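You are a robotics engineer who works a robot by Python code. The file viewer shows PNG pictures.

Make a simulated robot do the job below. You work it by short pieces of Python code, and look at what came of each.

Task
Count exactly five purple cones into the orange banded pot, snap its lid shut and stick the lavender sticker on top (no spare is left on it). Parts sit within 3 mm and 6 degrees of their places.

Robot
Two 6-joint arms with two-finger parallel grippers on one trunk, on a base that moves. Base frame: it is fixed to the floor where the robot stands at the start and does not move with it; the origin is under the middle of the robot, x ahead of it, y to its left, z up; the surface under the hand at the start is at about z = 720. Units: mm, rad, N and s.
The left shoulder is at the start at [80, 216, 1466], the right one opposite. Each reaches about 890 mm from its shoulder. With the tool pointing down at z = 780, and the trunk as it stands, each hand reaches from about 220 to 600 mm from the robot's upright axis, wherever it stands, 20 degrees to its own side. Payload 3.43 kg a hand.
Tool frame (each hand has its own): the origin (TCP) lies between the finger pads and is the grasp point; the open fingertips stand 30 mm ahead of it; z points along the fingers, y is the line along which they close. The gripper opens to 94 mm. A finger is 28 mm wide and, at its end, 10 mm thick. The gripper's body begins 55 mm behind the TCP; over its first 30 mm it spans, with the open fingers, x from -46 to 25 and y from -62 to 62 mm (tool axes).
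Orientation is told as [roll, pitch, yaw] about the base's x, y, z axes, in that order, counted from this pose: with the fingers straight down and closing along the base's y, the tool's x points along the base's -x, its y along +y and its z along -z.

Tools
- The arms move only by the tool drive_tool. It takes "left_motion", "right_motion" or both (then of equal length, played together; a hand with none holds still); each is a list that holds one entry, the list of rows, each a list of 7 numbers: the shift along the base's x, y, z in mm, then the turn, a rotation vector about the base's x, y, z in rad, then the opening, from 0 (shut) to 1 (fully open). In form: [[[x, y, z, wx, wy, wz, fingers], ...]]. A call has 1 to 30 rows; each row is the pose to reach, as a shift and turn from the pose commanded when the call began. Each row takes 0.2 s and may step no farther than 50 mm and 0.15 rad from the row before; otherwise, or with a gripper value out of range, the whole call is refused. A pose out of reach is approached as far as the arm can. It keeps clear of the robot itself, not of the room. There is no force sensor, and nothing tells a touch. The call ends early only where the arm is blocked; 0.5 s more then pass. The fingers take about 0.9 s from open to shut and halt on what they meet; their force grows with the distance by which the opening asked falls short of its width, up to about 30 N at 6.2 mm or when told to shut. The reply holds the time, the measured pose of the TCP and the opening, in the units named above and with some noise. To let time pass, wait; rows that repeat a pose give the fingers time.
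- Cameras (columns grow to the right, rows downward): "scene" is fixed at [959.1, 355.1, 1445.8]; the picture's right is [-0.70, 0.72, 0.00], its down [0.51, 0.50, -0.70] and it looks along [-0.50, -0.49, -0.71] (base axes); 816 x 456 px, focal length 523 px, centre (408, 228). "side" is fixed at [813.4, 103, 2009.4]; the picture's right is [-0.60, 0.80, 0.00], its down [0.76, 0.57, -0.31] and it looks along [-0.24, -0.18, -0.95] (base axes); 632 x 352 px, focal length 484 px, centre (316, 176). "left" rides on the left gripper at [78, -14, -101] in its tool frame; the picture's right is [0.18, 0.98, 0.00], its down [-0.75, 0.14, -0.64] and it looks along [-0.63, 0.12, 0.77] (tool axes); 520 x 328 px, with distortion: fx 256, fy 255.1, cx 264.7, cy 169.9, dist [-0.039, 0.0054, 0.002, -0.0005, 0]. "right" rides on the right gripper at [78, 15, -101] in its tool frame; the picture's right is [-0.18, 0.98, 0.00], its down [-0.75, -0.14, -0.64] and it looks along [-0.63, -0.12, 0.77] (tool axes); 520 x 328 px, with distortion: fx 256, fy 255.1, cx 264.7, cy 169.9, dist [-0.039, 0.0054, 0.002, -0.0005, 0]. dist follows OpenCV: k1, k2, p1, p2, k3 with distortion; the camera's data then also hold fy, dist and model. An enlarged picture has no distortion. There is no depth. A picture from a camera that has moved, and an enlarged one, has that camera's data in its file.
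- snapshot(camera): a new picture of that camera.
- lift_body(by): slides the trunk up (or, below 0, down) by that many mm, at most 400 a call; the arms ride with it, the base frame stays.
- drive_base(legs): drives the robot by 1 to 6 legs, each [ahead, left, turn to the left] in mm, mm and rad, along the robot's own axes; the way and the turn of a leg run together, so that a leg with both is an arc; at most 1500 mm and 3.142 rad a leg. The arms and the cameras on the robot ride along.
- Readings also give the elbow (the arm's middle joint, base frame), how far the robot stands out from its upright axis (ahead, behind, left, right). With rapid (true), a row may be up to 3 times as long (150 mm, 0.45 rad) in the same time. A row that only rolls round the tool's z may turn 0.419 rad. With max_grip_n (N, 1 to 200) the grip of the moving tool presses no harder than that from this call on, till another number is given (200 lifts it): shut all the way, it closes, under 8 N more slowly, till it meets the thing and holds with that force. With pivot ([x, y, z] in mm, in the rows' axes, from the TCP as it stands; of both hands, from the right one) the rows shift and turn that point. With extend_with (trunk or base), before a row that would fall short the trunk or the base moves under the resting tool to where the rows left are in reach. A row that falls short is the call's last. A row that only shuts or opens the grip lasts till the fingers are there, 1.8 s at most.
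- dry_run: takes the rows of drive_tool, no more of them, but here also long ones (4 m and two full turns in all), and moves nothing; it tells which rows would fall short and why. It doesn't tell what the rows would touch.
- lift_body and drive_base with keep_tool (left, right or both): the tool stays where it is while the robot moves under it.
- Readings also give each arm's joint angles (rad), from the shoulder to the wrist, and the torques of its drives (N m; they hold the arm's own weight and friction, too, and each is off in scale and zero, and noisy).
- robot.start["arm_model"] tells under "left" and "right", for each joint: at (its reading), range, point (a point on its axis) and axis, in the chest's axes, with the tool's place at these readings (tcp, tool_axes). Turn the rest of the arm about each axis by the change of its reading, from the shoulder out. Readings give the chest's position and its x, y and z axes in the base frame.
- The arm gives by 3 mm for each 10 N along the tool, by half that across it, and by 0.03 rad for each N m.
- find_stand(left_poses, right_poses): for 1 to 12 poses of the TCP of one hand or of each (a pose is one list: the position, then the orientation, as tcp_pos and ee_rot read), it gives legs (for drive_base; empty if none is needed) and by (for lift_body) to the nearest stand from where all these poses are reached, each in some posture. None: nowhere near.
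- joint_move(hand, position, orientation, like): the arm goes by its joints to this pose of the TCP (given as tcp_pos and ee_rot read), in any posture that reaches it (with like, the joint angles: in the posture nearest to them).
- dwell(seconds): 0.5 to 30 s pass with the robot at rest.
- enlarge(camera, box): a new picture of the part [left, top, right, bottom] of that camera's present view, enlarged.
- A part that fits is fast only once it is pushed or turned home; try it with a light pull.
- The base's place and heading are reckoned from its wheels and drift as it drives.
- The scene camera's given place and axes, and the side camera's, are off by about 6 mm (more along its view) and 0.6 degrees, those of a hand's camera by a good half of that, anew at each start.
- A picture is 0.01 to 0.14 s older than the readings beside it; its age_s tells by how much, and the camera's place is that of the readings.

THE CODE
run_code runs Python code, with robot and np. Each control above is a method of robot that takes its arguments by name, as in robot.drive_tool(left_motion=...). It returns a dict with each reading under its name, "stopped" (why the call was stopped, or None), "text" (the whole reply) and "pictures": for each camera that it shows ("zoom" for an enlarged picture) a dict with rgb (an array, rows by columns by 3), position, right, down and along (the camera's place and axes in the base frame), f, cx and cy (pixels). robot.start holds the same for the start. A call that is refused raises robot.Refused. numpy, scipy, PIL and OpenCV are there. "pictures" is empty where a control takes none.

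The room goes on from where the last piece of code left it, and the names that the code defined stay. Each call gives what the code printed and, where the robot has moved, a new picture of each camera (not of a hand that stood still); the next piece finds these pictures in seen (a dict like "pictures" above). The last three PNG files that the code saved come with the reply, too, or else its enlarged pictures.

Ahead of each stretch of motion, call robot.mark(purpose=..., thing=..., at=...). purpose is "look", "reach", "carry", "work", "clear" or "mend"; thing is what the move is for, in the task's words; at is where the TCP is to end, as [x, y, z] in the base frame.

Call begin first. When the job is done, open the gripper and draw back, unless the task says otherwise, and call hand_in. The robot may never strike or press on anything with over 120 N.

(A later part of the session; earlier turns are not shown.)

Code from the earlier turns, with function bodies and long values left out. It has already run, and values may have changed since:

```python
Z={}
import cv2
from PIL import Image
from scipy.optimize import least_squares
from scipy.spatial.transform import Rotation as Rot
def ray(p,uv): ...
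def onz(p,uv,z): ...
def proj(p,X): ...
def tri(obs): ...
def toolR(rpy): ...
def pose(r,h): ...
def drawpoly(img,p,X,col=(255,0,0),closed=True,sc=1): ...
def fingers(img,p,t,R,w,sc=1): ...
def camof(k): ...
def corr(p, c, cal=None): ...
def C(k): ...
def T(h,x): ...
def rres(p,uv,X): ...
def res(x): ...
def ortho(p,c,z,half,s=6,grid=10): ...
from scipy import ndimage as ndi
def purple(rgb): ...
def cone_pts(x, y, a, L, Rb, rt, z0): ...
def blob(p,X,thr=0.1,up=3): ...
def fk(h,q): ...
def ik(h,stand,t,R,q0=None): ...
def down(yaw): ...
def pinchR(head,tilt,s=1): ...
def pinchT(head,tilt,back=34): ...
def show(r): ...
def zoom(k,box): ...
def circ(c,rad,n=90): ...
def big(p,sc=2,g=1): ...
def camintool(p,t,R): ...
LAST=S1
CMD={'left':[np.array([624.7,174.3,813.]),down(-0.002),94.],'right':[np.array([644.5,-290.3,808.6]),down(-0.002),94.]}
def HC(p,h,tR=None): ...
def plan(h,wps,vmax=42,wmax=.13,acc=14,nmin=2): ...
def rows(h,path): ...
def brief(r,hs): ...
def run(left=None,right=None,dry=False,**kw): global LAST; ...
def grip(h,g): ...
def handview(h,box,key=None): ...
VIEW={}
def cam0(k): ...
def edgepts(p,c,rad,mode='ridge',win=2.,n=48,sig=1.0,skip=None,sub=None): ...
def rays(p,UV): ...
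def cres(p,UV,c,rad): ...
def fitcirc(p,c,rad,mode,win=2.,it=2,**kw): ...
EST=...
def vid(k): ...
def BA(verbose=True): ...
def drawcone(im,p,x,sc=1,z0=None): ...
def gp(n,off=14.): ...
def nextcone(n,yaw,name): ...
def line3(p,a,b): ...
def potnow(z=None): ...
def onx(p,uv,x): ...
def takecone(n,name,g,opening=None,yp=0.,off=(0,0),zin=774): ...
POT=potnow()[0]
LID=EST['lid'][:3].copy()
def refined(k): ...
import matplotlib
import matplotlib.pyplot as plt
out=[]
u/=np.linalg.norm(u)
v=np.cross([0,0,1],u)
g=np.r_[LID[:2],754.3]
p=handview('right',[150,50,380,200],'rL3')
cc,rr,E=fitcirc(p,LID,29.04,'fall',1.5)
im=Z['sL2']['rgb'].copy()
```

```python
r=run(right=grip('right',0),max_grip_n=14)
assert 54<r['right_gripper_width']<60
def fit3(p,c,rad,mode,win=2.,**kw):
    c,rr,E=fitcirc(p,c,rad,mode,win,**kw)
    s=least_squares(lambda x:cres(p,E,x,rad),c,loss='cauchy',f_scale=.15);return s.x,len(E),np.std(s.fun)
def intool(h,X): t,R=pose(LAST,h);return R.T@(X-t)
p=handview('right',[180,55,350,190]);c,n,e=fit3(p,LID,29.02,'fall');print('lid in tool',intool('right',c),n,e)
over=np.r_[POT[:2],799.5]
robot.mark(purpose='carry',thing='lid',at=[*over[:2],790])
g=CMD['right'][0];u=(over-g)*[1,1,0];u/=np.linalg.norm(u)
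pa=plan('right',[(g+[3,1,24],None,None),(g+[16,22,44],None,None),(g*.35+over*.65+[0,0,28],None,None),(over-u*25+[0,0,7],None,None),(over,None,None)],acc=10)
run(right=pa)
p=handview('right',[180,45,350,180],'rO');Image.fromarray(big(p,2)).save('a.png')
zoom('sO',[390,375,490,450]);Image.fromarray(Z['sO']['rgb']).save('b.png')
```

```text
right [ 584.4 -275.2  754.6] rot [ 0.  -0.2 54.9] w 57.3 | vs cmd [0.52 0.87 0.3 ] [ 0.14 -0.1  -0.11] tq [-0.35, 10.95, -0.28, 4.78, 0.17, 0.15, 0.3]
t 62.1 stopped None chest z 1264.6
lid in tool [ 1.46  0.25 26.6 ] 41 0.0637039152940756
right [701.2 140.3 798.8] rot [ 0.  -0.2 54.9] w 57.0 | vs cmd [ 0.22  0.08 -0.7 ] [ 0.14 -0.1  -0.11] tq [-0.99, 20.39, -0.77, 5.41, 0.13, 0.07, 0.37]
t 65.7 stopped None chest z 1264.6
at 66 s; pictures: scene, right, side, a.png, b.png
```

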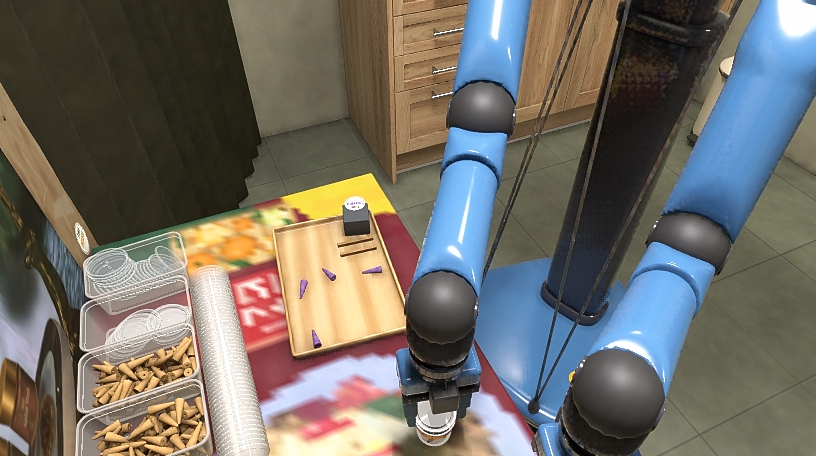

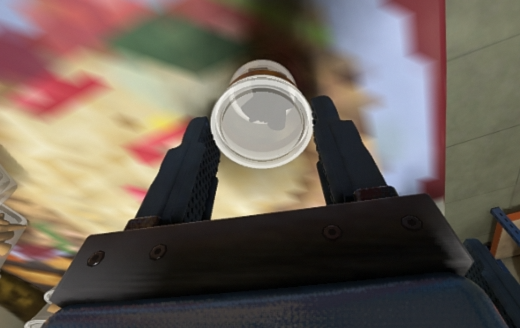

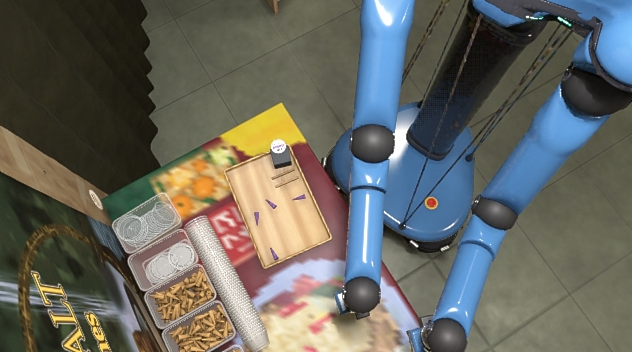

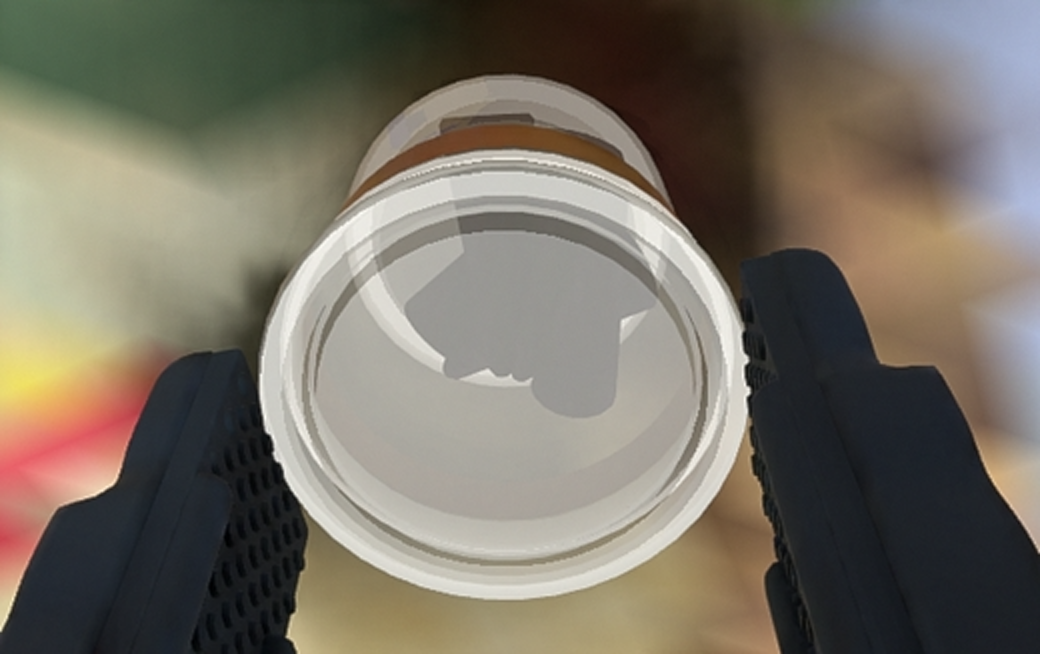

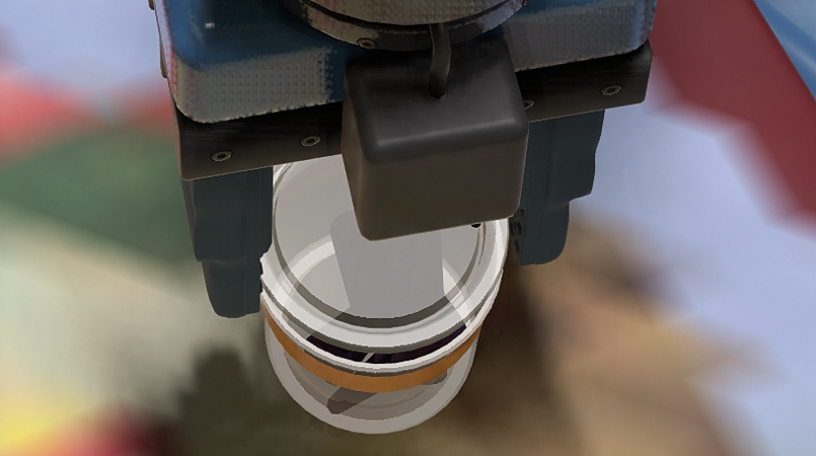

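```python
org=lambda g:g[...,0]-g[...,2]
# the band's edges, from earlier clear views
pl3=refined('l3');RIM0=EST['rim'][:3]
def bandedge(p,c,z,rad,mode,skip):
    return edgepts(p,np.r_[c[:2],z],rad,mode,2.5,n=90,sub=org,skip=skip)
im=big(pl3,2)
for z,rad in [(758.5,26.8),(751.5,26.2)]: drawpoly(im,pl3,circ(np.r_[RIM0[:2],z],rad),sc=2)
pO=HC(Z['rO'],'right');t,R=pose(LAST,'right');LT=np.array([1.46,.25,26.6]);lc=t+R@LT;print('lid by reading',lc)
c,n,e=fit3(pO,lc,29.02,'fall',1.,skip=lambda uv:uv[1]<170);print('lid in tool',intool('right',c),n,e)
im2=big(pO,2);drawpoly(im2,pO,circ(lc,29.02),(0,0,255),sc=2)
for z,rad in [(758.5,26.8),(751.5,26.2),(762.9,27.63)]: drawpoly(im2,pO,circ(np.r_[POT[:2],z],rad),sc=2)
Image.fromarray(np.vstack([im,im2])).save('a.png')
zoom('sO2',[405,400,465,450]);ps=C('sO2');im=Z['sO2']['rgb'].copy();drawpoly(im,ps,circ(lc,29.02),(0,0,255));drawpoly(im,ps,circ(POT,27.63));Image.fromarray(np.vstack([im,Z['sO2']['rgb']])).save('b.png')
```

```text
lid by reading [700.2  139.31 772.2 ]
lid in tool [ 1.41  0.26 26.63] 27 0.07826490008988404
at 66 s; pictures: a.png, b.png
```

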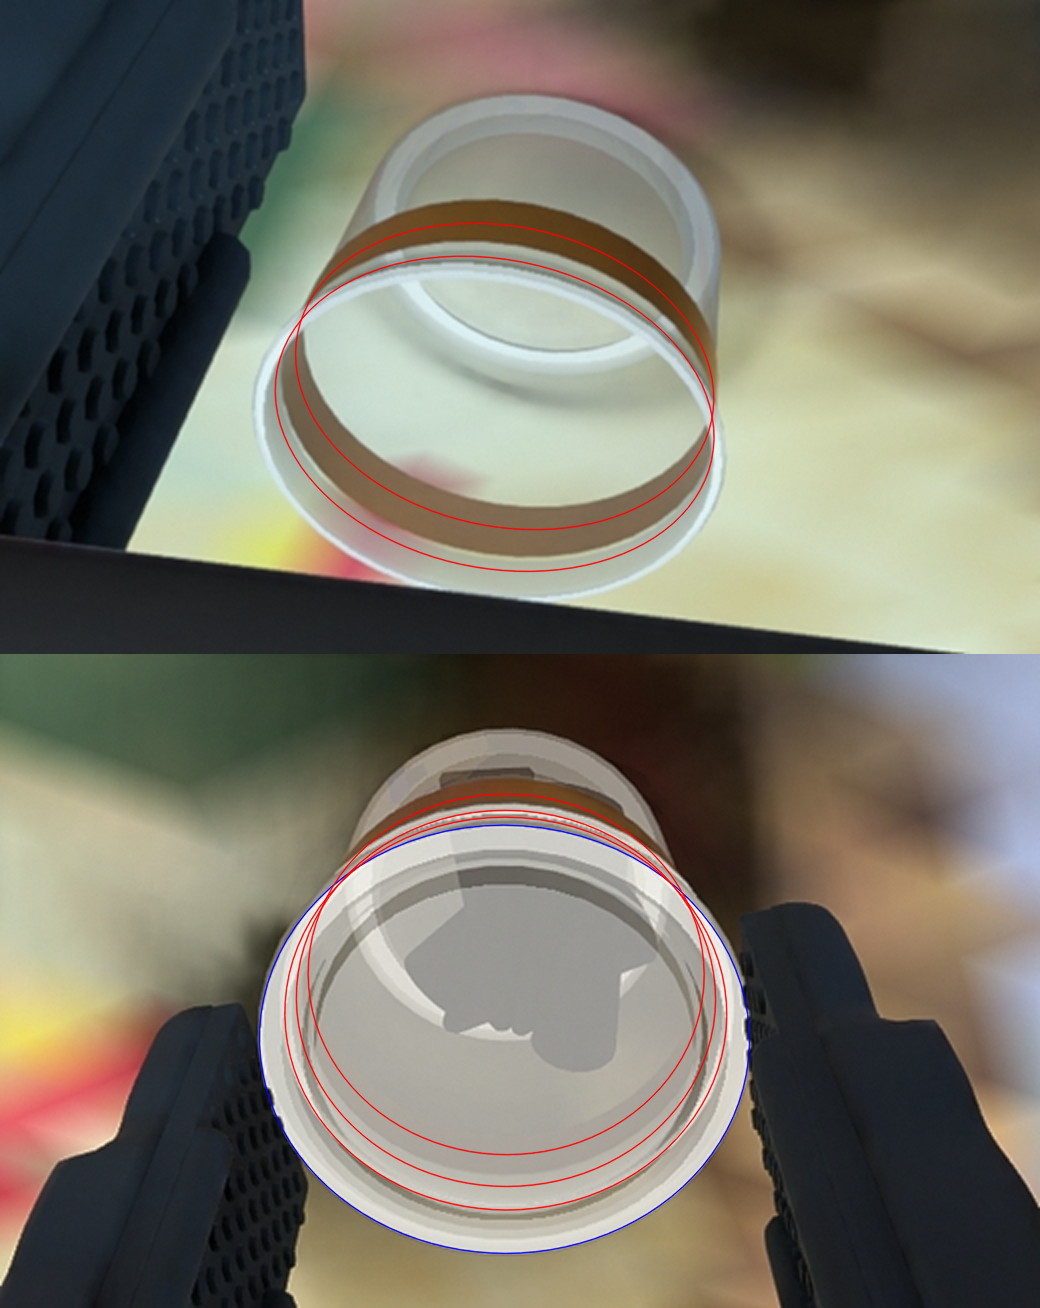

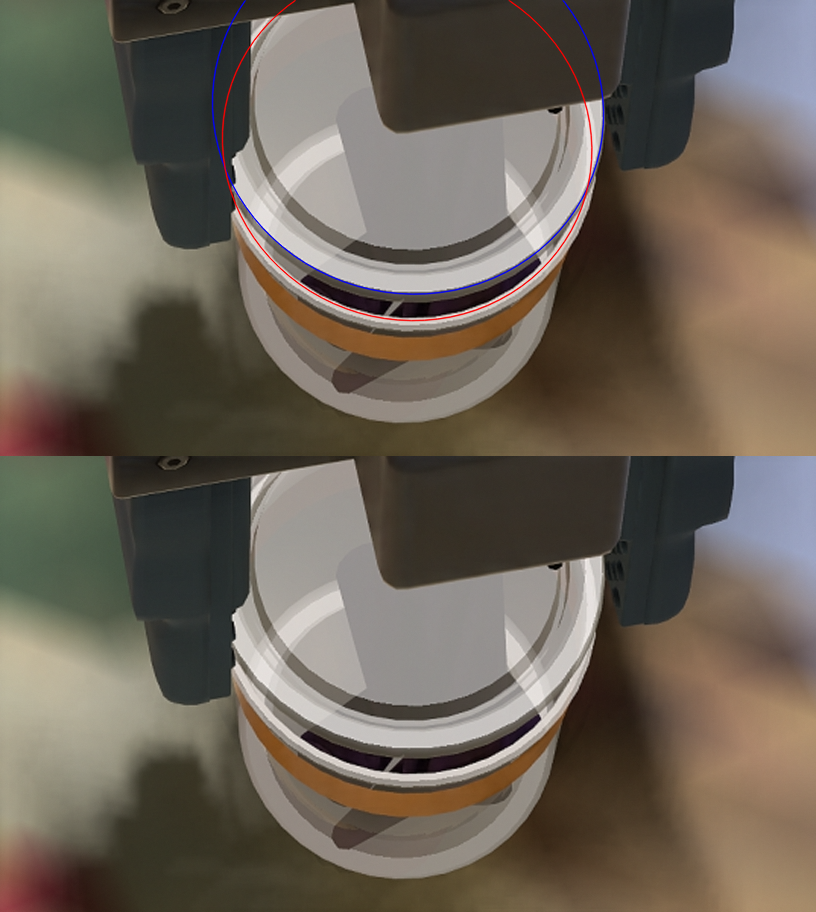

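```python
def vedges(p,c,rad,sub,sign,win=7,sel=None,n=120):
    # edges searched along the picture's vertical
    g=cv2.GaussianBlur(sub(p['rgb'].astype(np.float32)),(0,0),.8);UV=proj(p,circ(c,rad,n));cu=proj(p,c)[0];out=[]
    w=UV[:,0].max()-cu[0]
    for u,v in UV:
        side=np.sign(v-cu[1])
        if abs(u-cu[0])>.72*w or (sel and side!=sel): continue
        vs=v+np.arange(-win,win,.1);s=np.gradient(ndi.map_coordinates(g,[vs-.5,np.full_like(vs,u-.5)],order=3))*sign;i=np.argmax(s)
        if 3<i<len(vs)-4: out.append((u,vs[i]))
    return np.array(out)
band={}
for nm,z,rad,sg in [('top',755.5,26.6,-1),('bot',746.5,25.9,1)]:
    E=vedges(pl3,np.r_[RIM0[:2],z],rad,org,sg,8)
    s=least_squares(lambda x:cres(pl3,E,np.r_[RIM0[:2],x[0]],x[1]),[z,rad],loss='cauchy',f_scale=.15);band[nm]=s.x;print(nm,s.x,len(E),np.median(np.abs(s.fun)))
EH={nm:vedges(pO,np.r_[POT[:2],band[nm][0]],band[nm][1],org,sg,5,sel=-1) for nm,sg in [('top',-1),('bot',1)]}
mn=lambda g:g.min(2)
ES=vedges(ps,lc+[0,0,.5],29.02,mn,-1,6,sel=1)
ER=edgepts(ps,POT,27.63,'ridge',1.,n=120,skip=lambda uv:uv[1]<270)
print('pot rim in scene: residual',np.median(cres(ps,ER,POT,27.63)))
def f(x):
    q=dict(pO);q['position']=pO['position']+x
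    return np.concatenate([cres(q,EH[nm],np.r_[POT[:2],band[nm][0]],band[nm][1]) for nm in EH]+[cres(ps,ES,lc+x,29.02)])
s=least_squares(f,np.zeros(3),loss='cauchy',f_scale=.15);print(s.x,np.median(np.abs(s.fun)),len(s.fun));print('lid centre',lc+s.x,'pot',POT,'tcp',t+s.x,'cmd',CMD['right'][0])
dl=(POT-(lc+s.x));print(dl)
im=Z['sO2']['rgb'].copy()
for u,v in ES: cv2.circle(im,(int(u),int(v)),1,(255,0,0),-1)
im2=pO['rgb'].copy()
for nm in EH:
    for u,v in EH[nm]: cv2.circle(im2,(int(u),int(v)),1,(0,0,255),-1)
Image.fromarray(np.vstack([im,cv2.resize(im2,(816,513))])).save('a.png')
```

```text
top [756.05  27.12] 61 0.10655194364208498
bot [747.18  26.33] 61 0.0364403937784985
pot rim in scene: residual 3.410605131648481e-13
[ 0.09 -0.15  0.45] 0.07567799286894683 86
lid centre [700.29 139.16 772.64] pot [700.98 140.22 763.03] tcp [701.29 140.15 799.25] cmd [700.98 140.22 799.5 ]
[ 0.68  1.06 -9.61]
at 66 s; pictures: a.png
```

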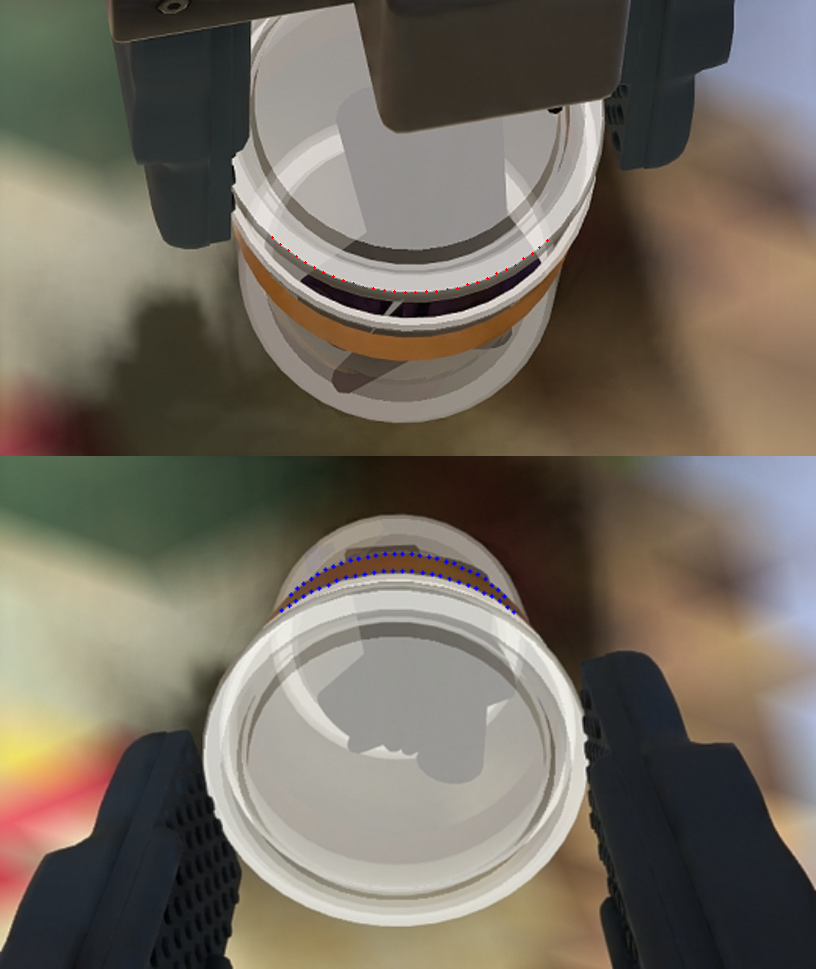

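```python
t0=CMD['right'][0].copy();seat=t0+[0.65,1.05,-9.0]
robot.mark(purpose='carry',thing='lid',at=list(seat))
run(right=[(t0+[0.5,0.8,-1.5],CMD['right'][1],0),(t0+[0.65,1.05,-4],CMD['right'][1],0),(t0+[0.65,1.05,-6.5],CMD['right'][1],0),(t0+[0.65,1.05,-8.2],CMD['right'][1],0),(seat,CMD['right'][1],0)])
def lidstate():
    p=handview('right',[180,45,350,180]);t,R=pose(LAST,'right')
    c,n,e=fit3(p,t+R@LT,29.02,'fall',1.5,skip=lambda uv:uv[1]<150);print('lid in tool',intool('right',c),n,round(e,2))
    # the pot relative to the lid, assuming that they are coaxial: height of the lid over the band
    out=[]
    for nm,sg in [('top',-1),('bot',1)]:
        E=vedges(p,np.r_[c[:2],band[nm][0]],band[nm][1],org,sg,6,sel=-1)
        s=least_squares(lambda x:cres(p,E,np.r_[c[:2],x[0]],band[nm][1]),[band[nm][0]],loss='cauchy',f_scale=.15);out.append(c[2]-s.x[0]+band[nm][0])
    print('lid top on the pot scale (hand cam)',np.round(out,2))
    Image.fromarray(big(p,2)).save('a.png')
    zoom('sO2',[405,400,465,450]);ps=C('sO2');im=Z['sO2']['rgb'].copy()
    drawpoly(im,ps,circ(np.r_[POT[:2],763.6],29.02),(0,0,255));drawpoly(im,ps,circ(np.r_[POT[:2],band['bot'][0]],band['bot'][1]));Image.fromarray(np.vstack([im,Z['sO2']['rgb']])).save('b.png')
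    return p,ps
lidstate();
```

```text
right [702.2 141.6 792.7] rot [ 0.1 -0.1 55. ] w 57.2 | vs cmd [0.57 0.33 2.2 ] [ 0.13 -0.02  0.  ] tq [0.19, 20.53, -0.26, 4.45, 0.02, 0.32, 0.33]
t 66.8 stopped None chest z 1264.7
lid in tool [ 1.52  0.29 26.52] 28 0.05
lid top on the pot scale (hand cam) [766.59 767.35]
at 67 s; pictures: scene, right, side, a.png, b.png
```

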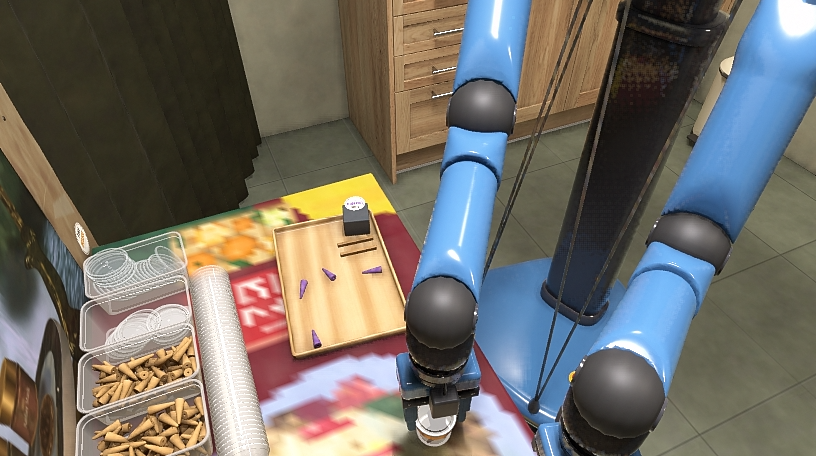

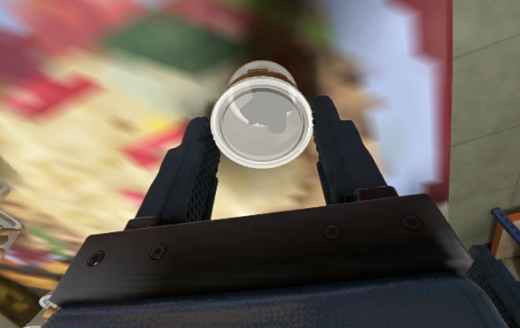

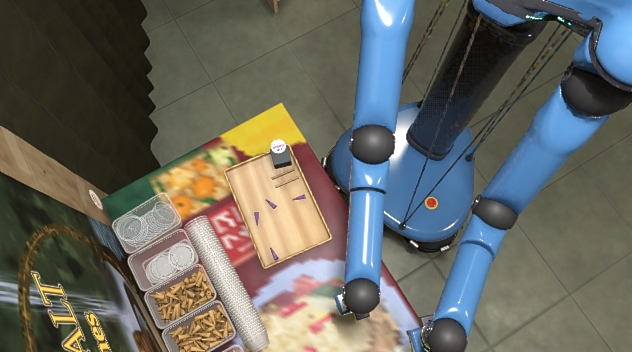

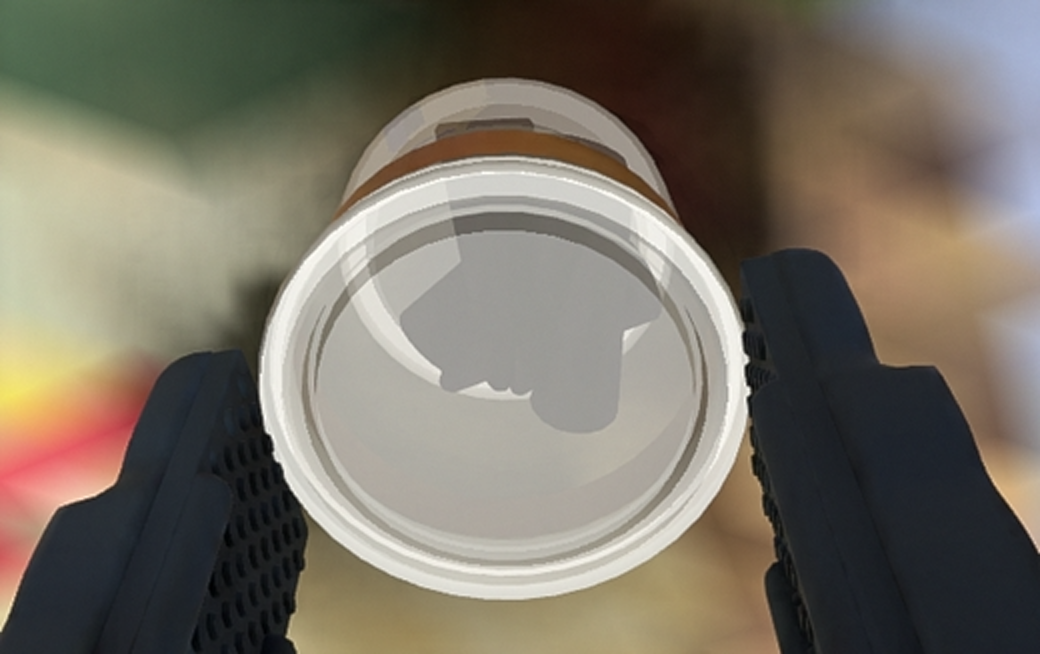

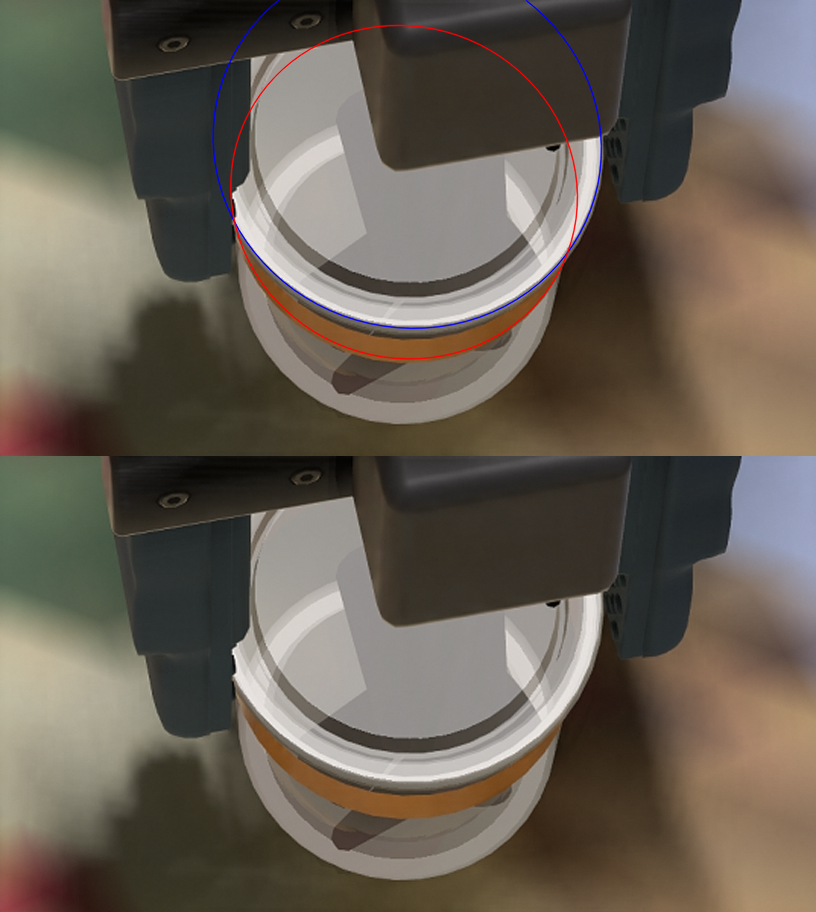

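```python
robot.mark(purpose='work',thing='lid',at=[seat[0],seat[1],790])
run(right=[(seat+[0,0,-z],CMD['right'][1],0) for z in (1.5,3,4.5,5.7,6.5)],max_grip_n=20)
lidstate();
```

```text
right [703.  141.9 792.1] rot [ 0.  -0.2 55. ] w 57.0 | vs cmd [1.37 0.63 8.1 ] [ 0.19 -0.13  0.  ] tq [-0.42, 14.17, -0.64, 1.56, 0.14, 0.75, 0.29]
t 67.9 stopped None chest z 1266.0
lid in tool [ 1.51  0.28 26.53] 28 0.07
lid top on the pot scale (hand cam) [766.72 767.49]
at 68 s; pictures: scene, side, a.png, b.png
```

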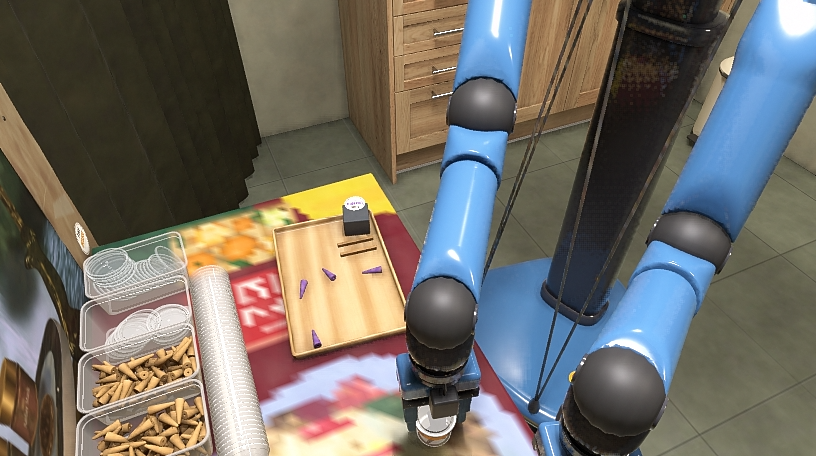

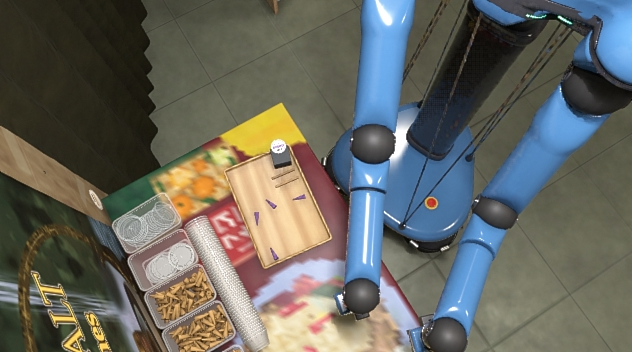

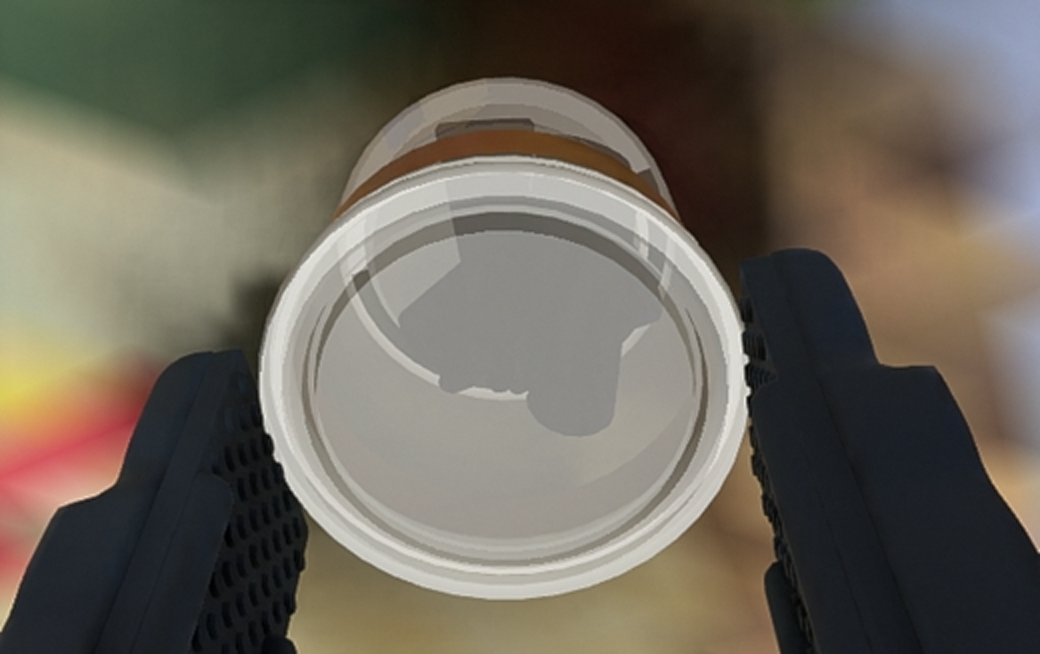

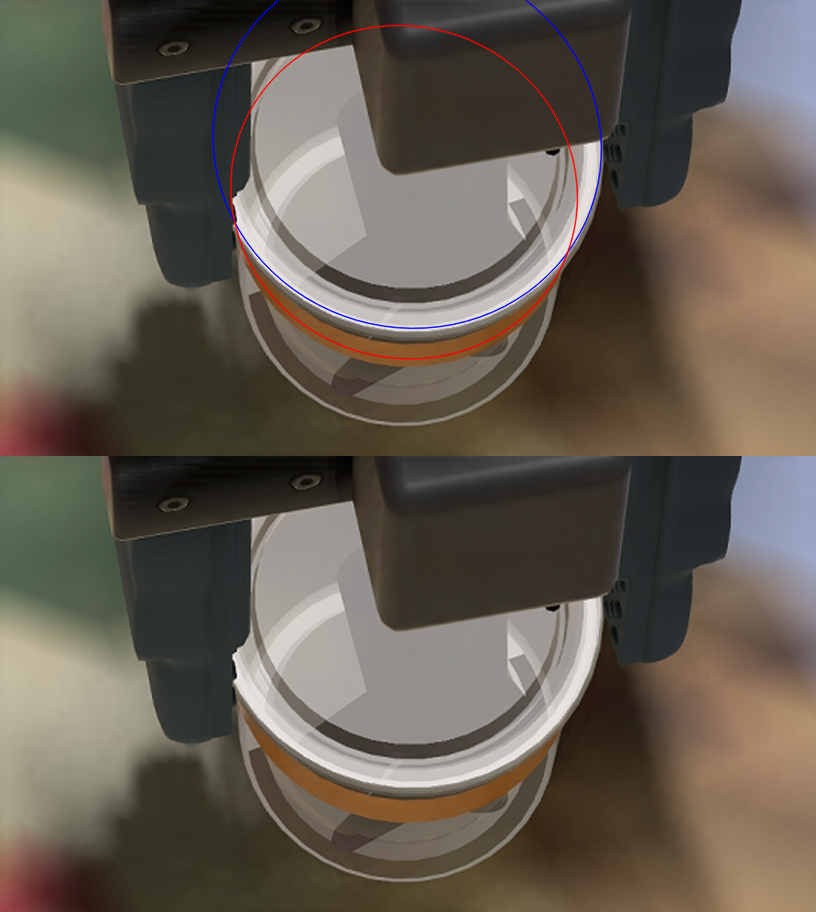

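```python
robot.mark(purpose='work',thing='lid',at=[seat[0],seat[1],798])
run(right=[(seat+[0,0,z],CMD['right'][1],0) for z in (-4,0,3.5,6,7.5)],max_grip_n=14)
lidstate();
```

```text
right [702.5 142.  798.2] rot [ 0.2  0.2 55.1] w 57.0 | vs cmd [0.87 0.73 0.2 ] [-0.01  0.29  0.06] tq [-0.59, 21.12, -0.37, 5.17, 0.14, 0.0, 0.27]
t 69.4 stopped None chest z 1265.8
lid in tool [ 1.83  0.39 26.33] 28 0.06
lid top on the pot scale (hand cam) [769.06 769.74]
at 69 s; pictures: scene, right, side, a.png, b.png
```

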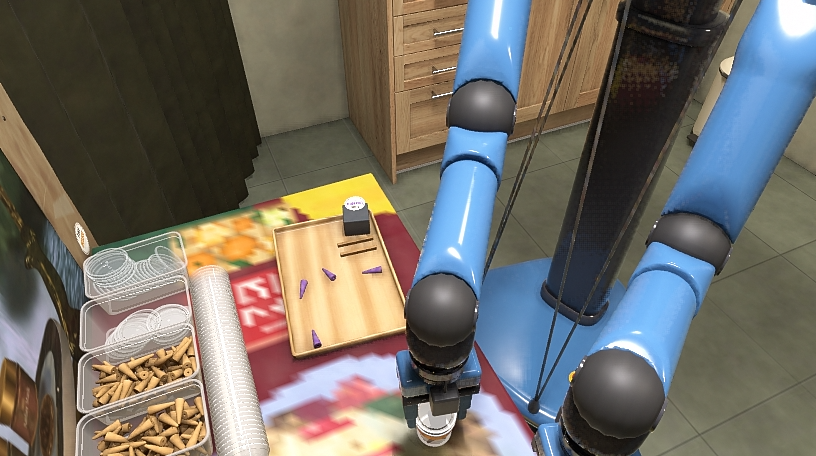

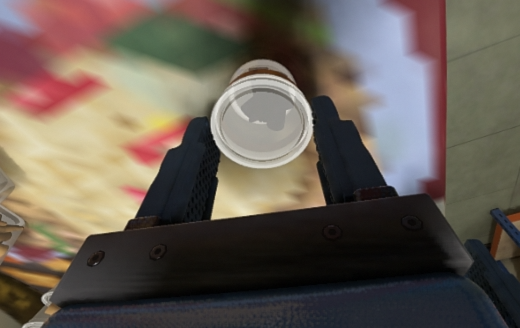

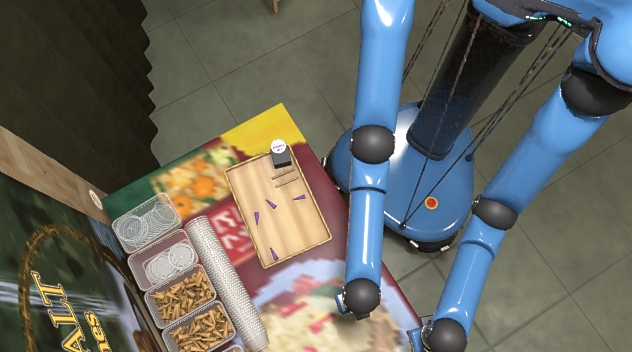

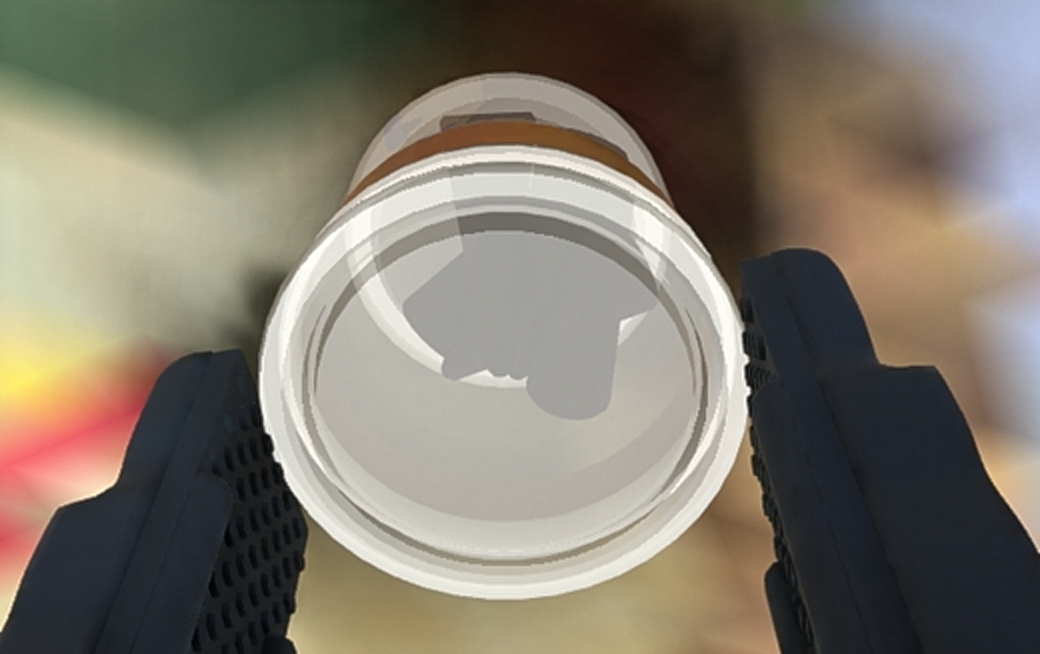

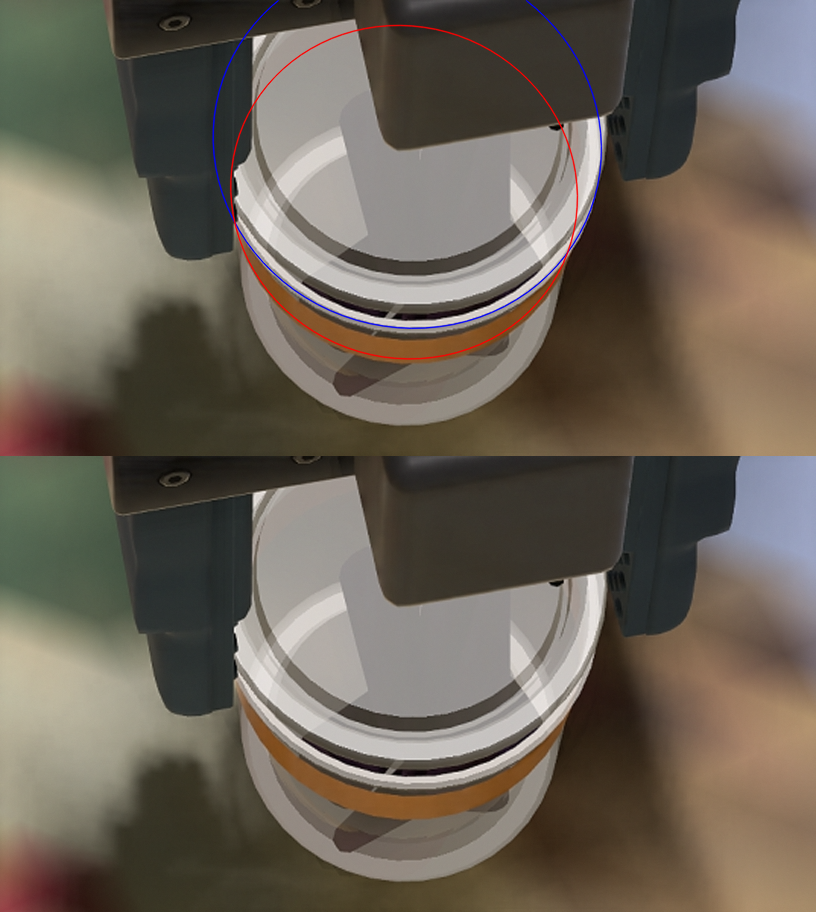

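```python
def centring():
    pO=handview('right',[180,45,350,180]);zoom('sO2',[405,400,465,450]);ps=C('sO2');t,R=pose(LAST,'right');lc=t+R@LT
    EB=vedges(ps,np.r_[POT[:2],band['bot'][0]],band['bot'][1],org,-1,7,sel=1)
    EB0=vedges(C('sP'),np.r_[POT[:2],band['bot'][0]],band['bot'][1],org,-1,7,sel=1)
    fb=lambda p,E:least_squares(lambda x:cres(p,E,np.r_[x,band['bot'][0]],band['bot'][1]),POT[:2],loss='cauchy',f_scale=.15).x
    pot=POT[:2]+fb(ps,EB)-fb(C('sP'),EB0)
    EH={nm:vedges(pO,np.r_[pot,band[nm][0]],band[nm][1],org,sg,6,sel=-1) for nm,sg in [('top',-1),('bot',1)]}
    ES=vedges(ps,lc,29.02,mn,-1,7,sel=1)
    def f(x):
        q=dict(pO);q['position']=pO['position']+x
        return np.concatenate([cres(q,EH[nm],np.r_[pot,band[nm][0]],band[nm][1]) for nm in EH]+[cres(ps,ES,lc+x,29.02)])
    s=least_squares(f,np.zeros(3),loss='cauchy',f_scale=.15);print('pot',pot,'lid',lc+s.x,'tcp',t+s.x,'cmd',CMD['right'][0],np.median(np.abs(s.fun)),len(s.fun))
    return pot,lc+s.x
LT=np.array([1.48,.27,26.55])
pot,lc=centring()
```

```text
pot [701.01 140.77] lid [700.98 140.26 771.61] tcp [702.18 141.32 798.16] cmd [701.63 141.27 798.  ] 0.06289207659109941 82
at 69 s; pictures: 134_zoom.png, 135_zoom.png
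```

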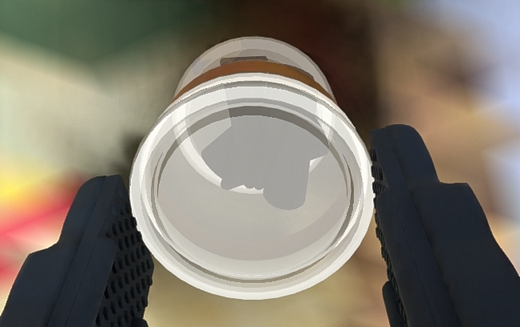

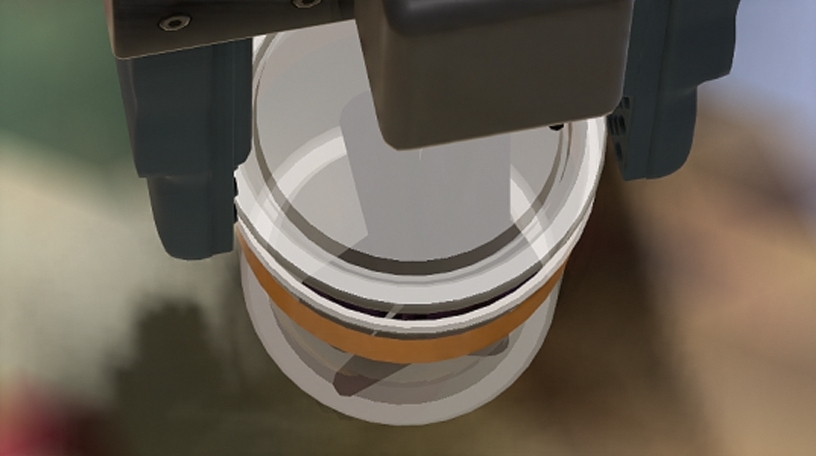

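```python
POT[:2]=pot
t0=CMD['right'][0].copy();Rr=CMD['right'][1];rest=t0+[0,0.4,-5.8]
robot.mark(purpose='mend',thing='lid',at=list(rest))
run(right=[(t0+[0,.3,-2],Rr,0),(t0+[0,.4,-4.5],Rr,0),(rest,Rr,0)])
run(right=grip('right',64))
top=rest+[-0.9,-1.1,8]
run(right=[(rest+[-.3,-.4,4],Rr,64),(top,Rr,64),(top,Rr,36)])
def lidview():
    p=handview('right',[180,45,350,180]);Image.fromarray(big(p,2)).save('a.png')
    zoom('sO2',[405,400,465,450]);ps=C('sO2');im=Z['sO2']['rgb'].copy()
    ES=vedges(ps,np.r_[POT[:2],765],29.02,mn,-1,8,sel=1);EB=vedges(ps,np.r_[POT[:2],band['bot'][0]],band['bot'][1],org,-1,7,sel=1)
    b=least_squares(lambda x:cres(ps,EB,np.r_[x,band['bot'][0]],band['bot'][1]),POT[:2],loss='cauchy',f_scale=.15).x
    l=least_squares(lambda x:cres(ps,ES,np.r_[x,766.1],29.02),POT[:2],loss='cauchy',f_scale=.15).x
    z=least_squares(lambda x:cres(ps,ES,np.r_[b,x[0]],29.02),[766],loss='cauchy',f_scale=.15).x
    print('scene: band centre',b,'lid centre if at 766.1',l,'lid height if coaxial',z)
    drawpoly(im,ps,circ(np.r_[POT[:2],766.1],29.02),(0,0,255));drawpoly(im,ps,circ(np.r_[POT[:2],band['bot'][0]],band['bot'][1]));Image.fromarray(np.vstack([im,Z['sO2']['rgb']])).save('b.png')
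    return p
p=lidview()
```

```text
right [702.3 141.9 793.5] rot [ 0.2  0.2 55.1] w 57.0 | vs cmd [0.67 0.23 1.3 ] [-0.01  0.29  0.06] tq [-0.16, 20.96, -0.68, 4.97, 0.12, 0.12, 0.26]
t 70.5 stopped None chest z 1265.8
right [701.5 143.  792.2] rot [ 0.1 -0.2 55. ] w 64.0 | vs cmd [-0.13  1.33  0.  ] [ 0.21 -0.    0.  ] tq [-0.5, 21.04, -0.42, 5.11, 0.13, 0.05, 0.3]
t 72.2 stopped None chest z 1265.8
right [701.7 140.8 800.9] rot [ 0.2 -0.1 54.9] w 36.2 | vs cmd [0.97 0.23 0.7 ] [ 0.23  0.12 -0.05] tq [-0.74, 21.05, -0.44, 5.09, 0.14, 0.07, 0.31]
t 74.7 stopped None chest z 1265.8
scene: band centre [701.79 140.65] lid centre if at 766.1 [701.81 140.4 ] lid height if coaxial [766.48]
at 75 s; pictures: scene, right, side, a.png, b.png
```

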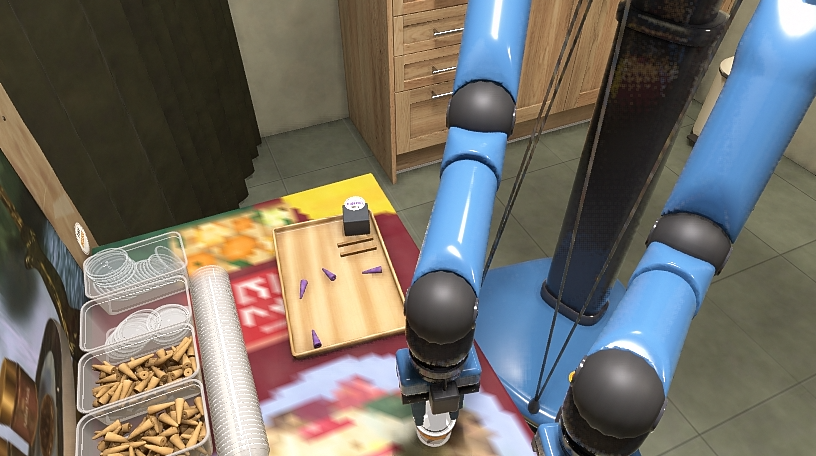

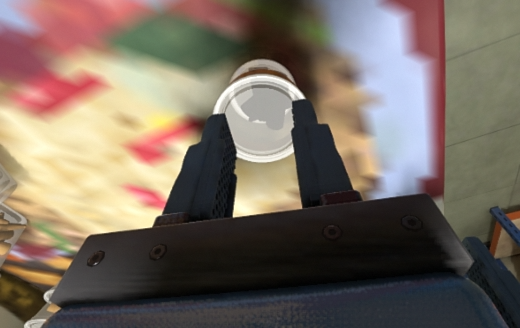

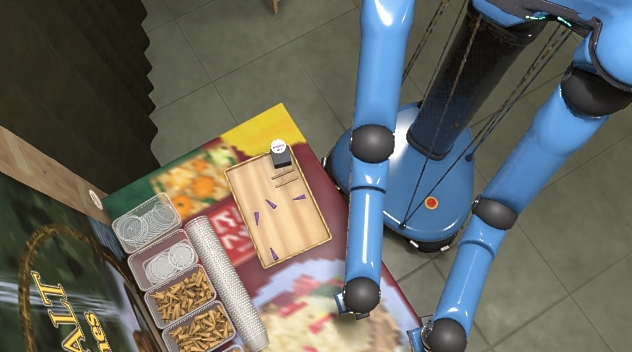

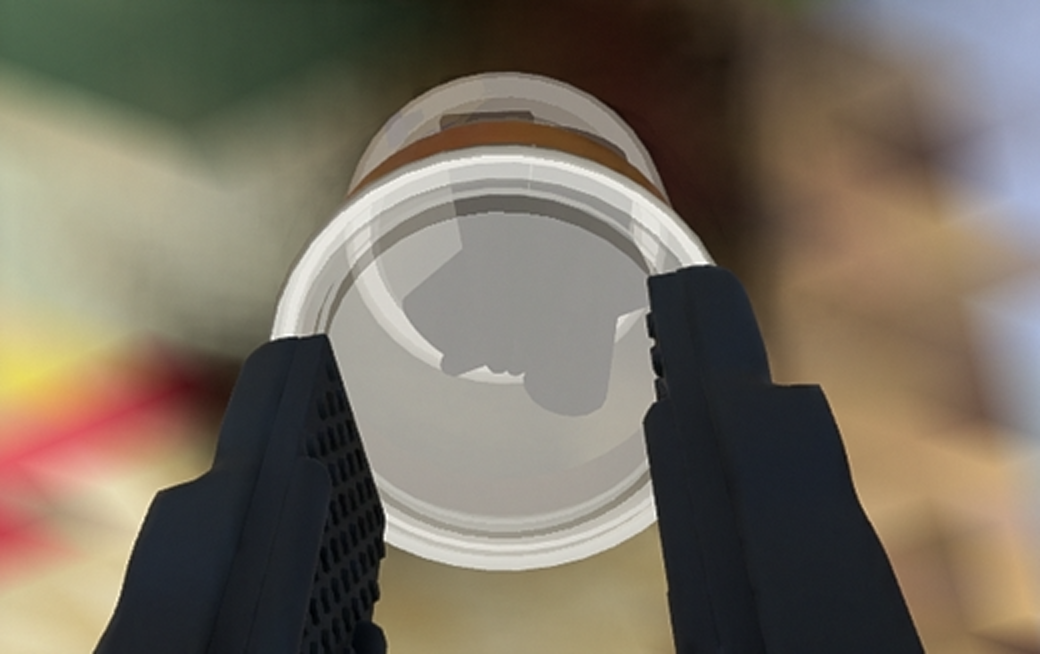

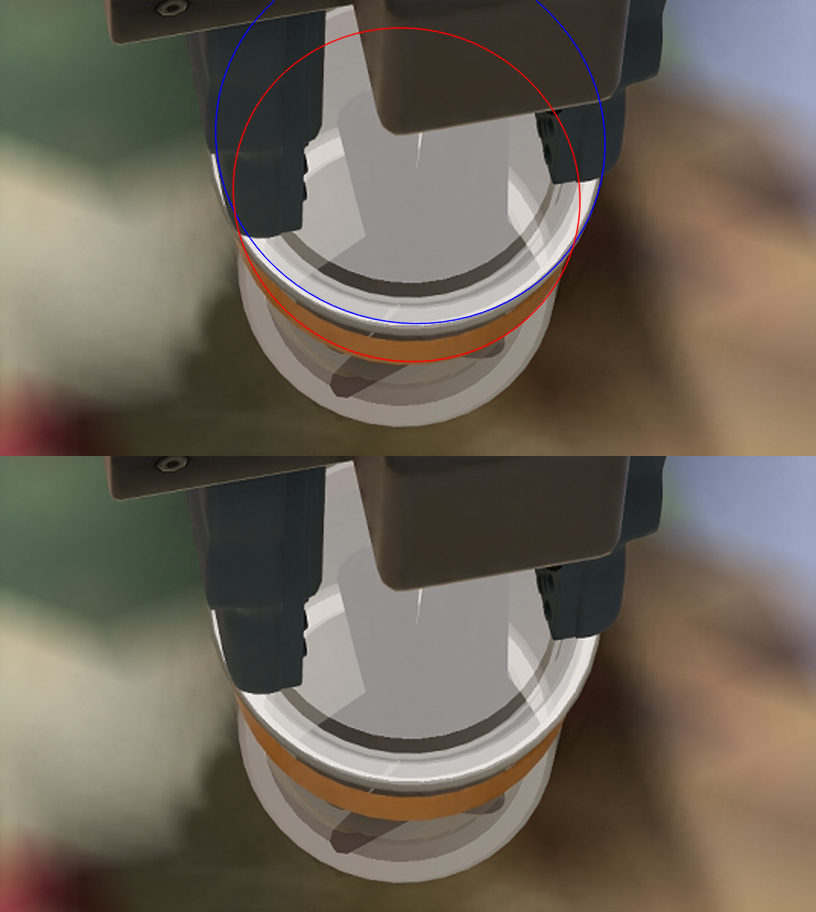

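```python
robot.mark(purpose='work',thing='lid',at=[top[0],top[1],793.5])
run(right=[(np.r_[top[:2],z],Rr,36) for z in (798,795,792,789,786,784,783)])
p=lidview()
```

```text
right [703.2 141.8 793.5] rot [ 0.1 -0.3 54.9] w 36.2 | vs cmd [ 2.47  1.23 10.5 ] [ 0.31 -0.15 -0.05] tq [-0.2, 11.43, -0.46, -0.05, -0.04, 1.15, 0.26]
t 76.2 stopped None chest z 1265.4
scene: band centre [701.37 140.  ] lid centre if at 766.1 [701.59 141.65] lid height if coaxial [764.09]
at 76 s; pictures: scene, right, side, a.png, b.png
```

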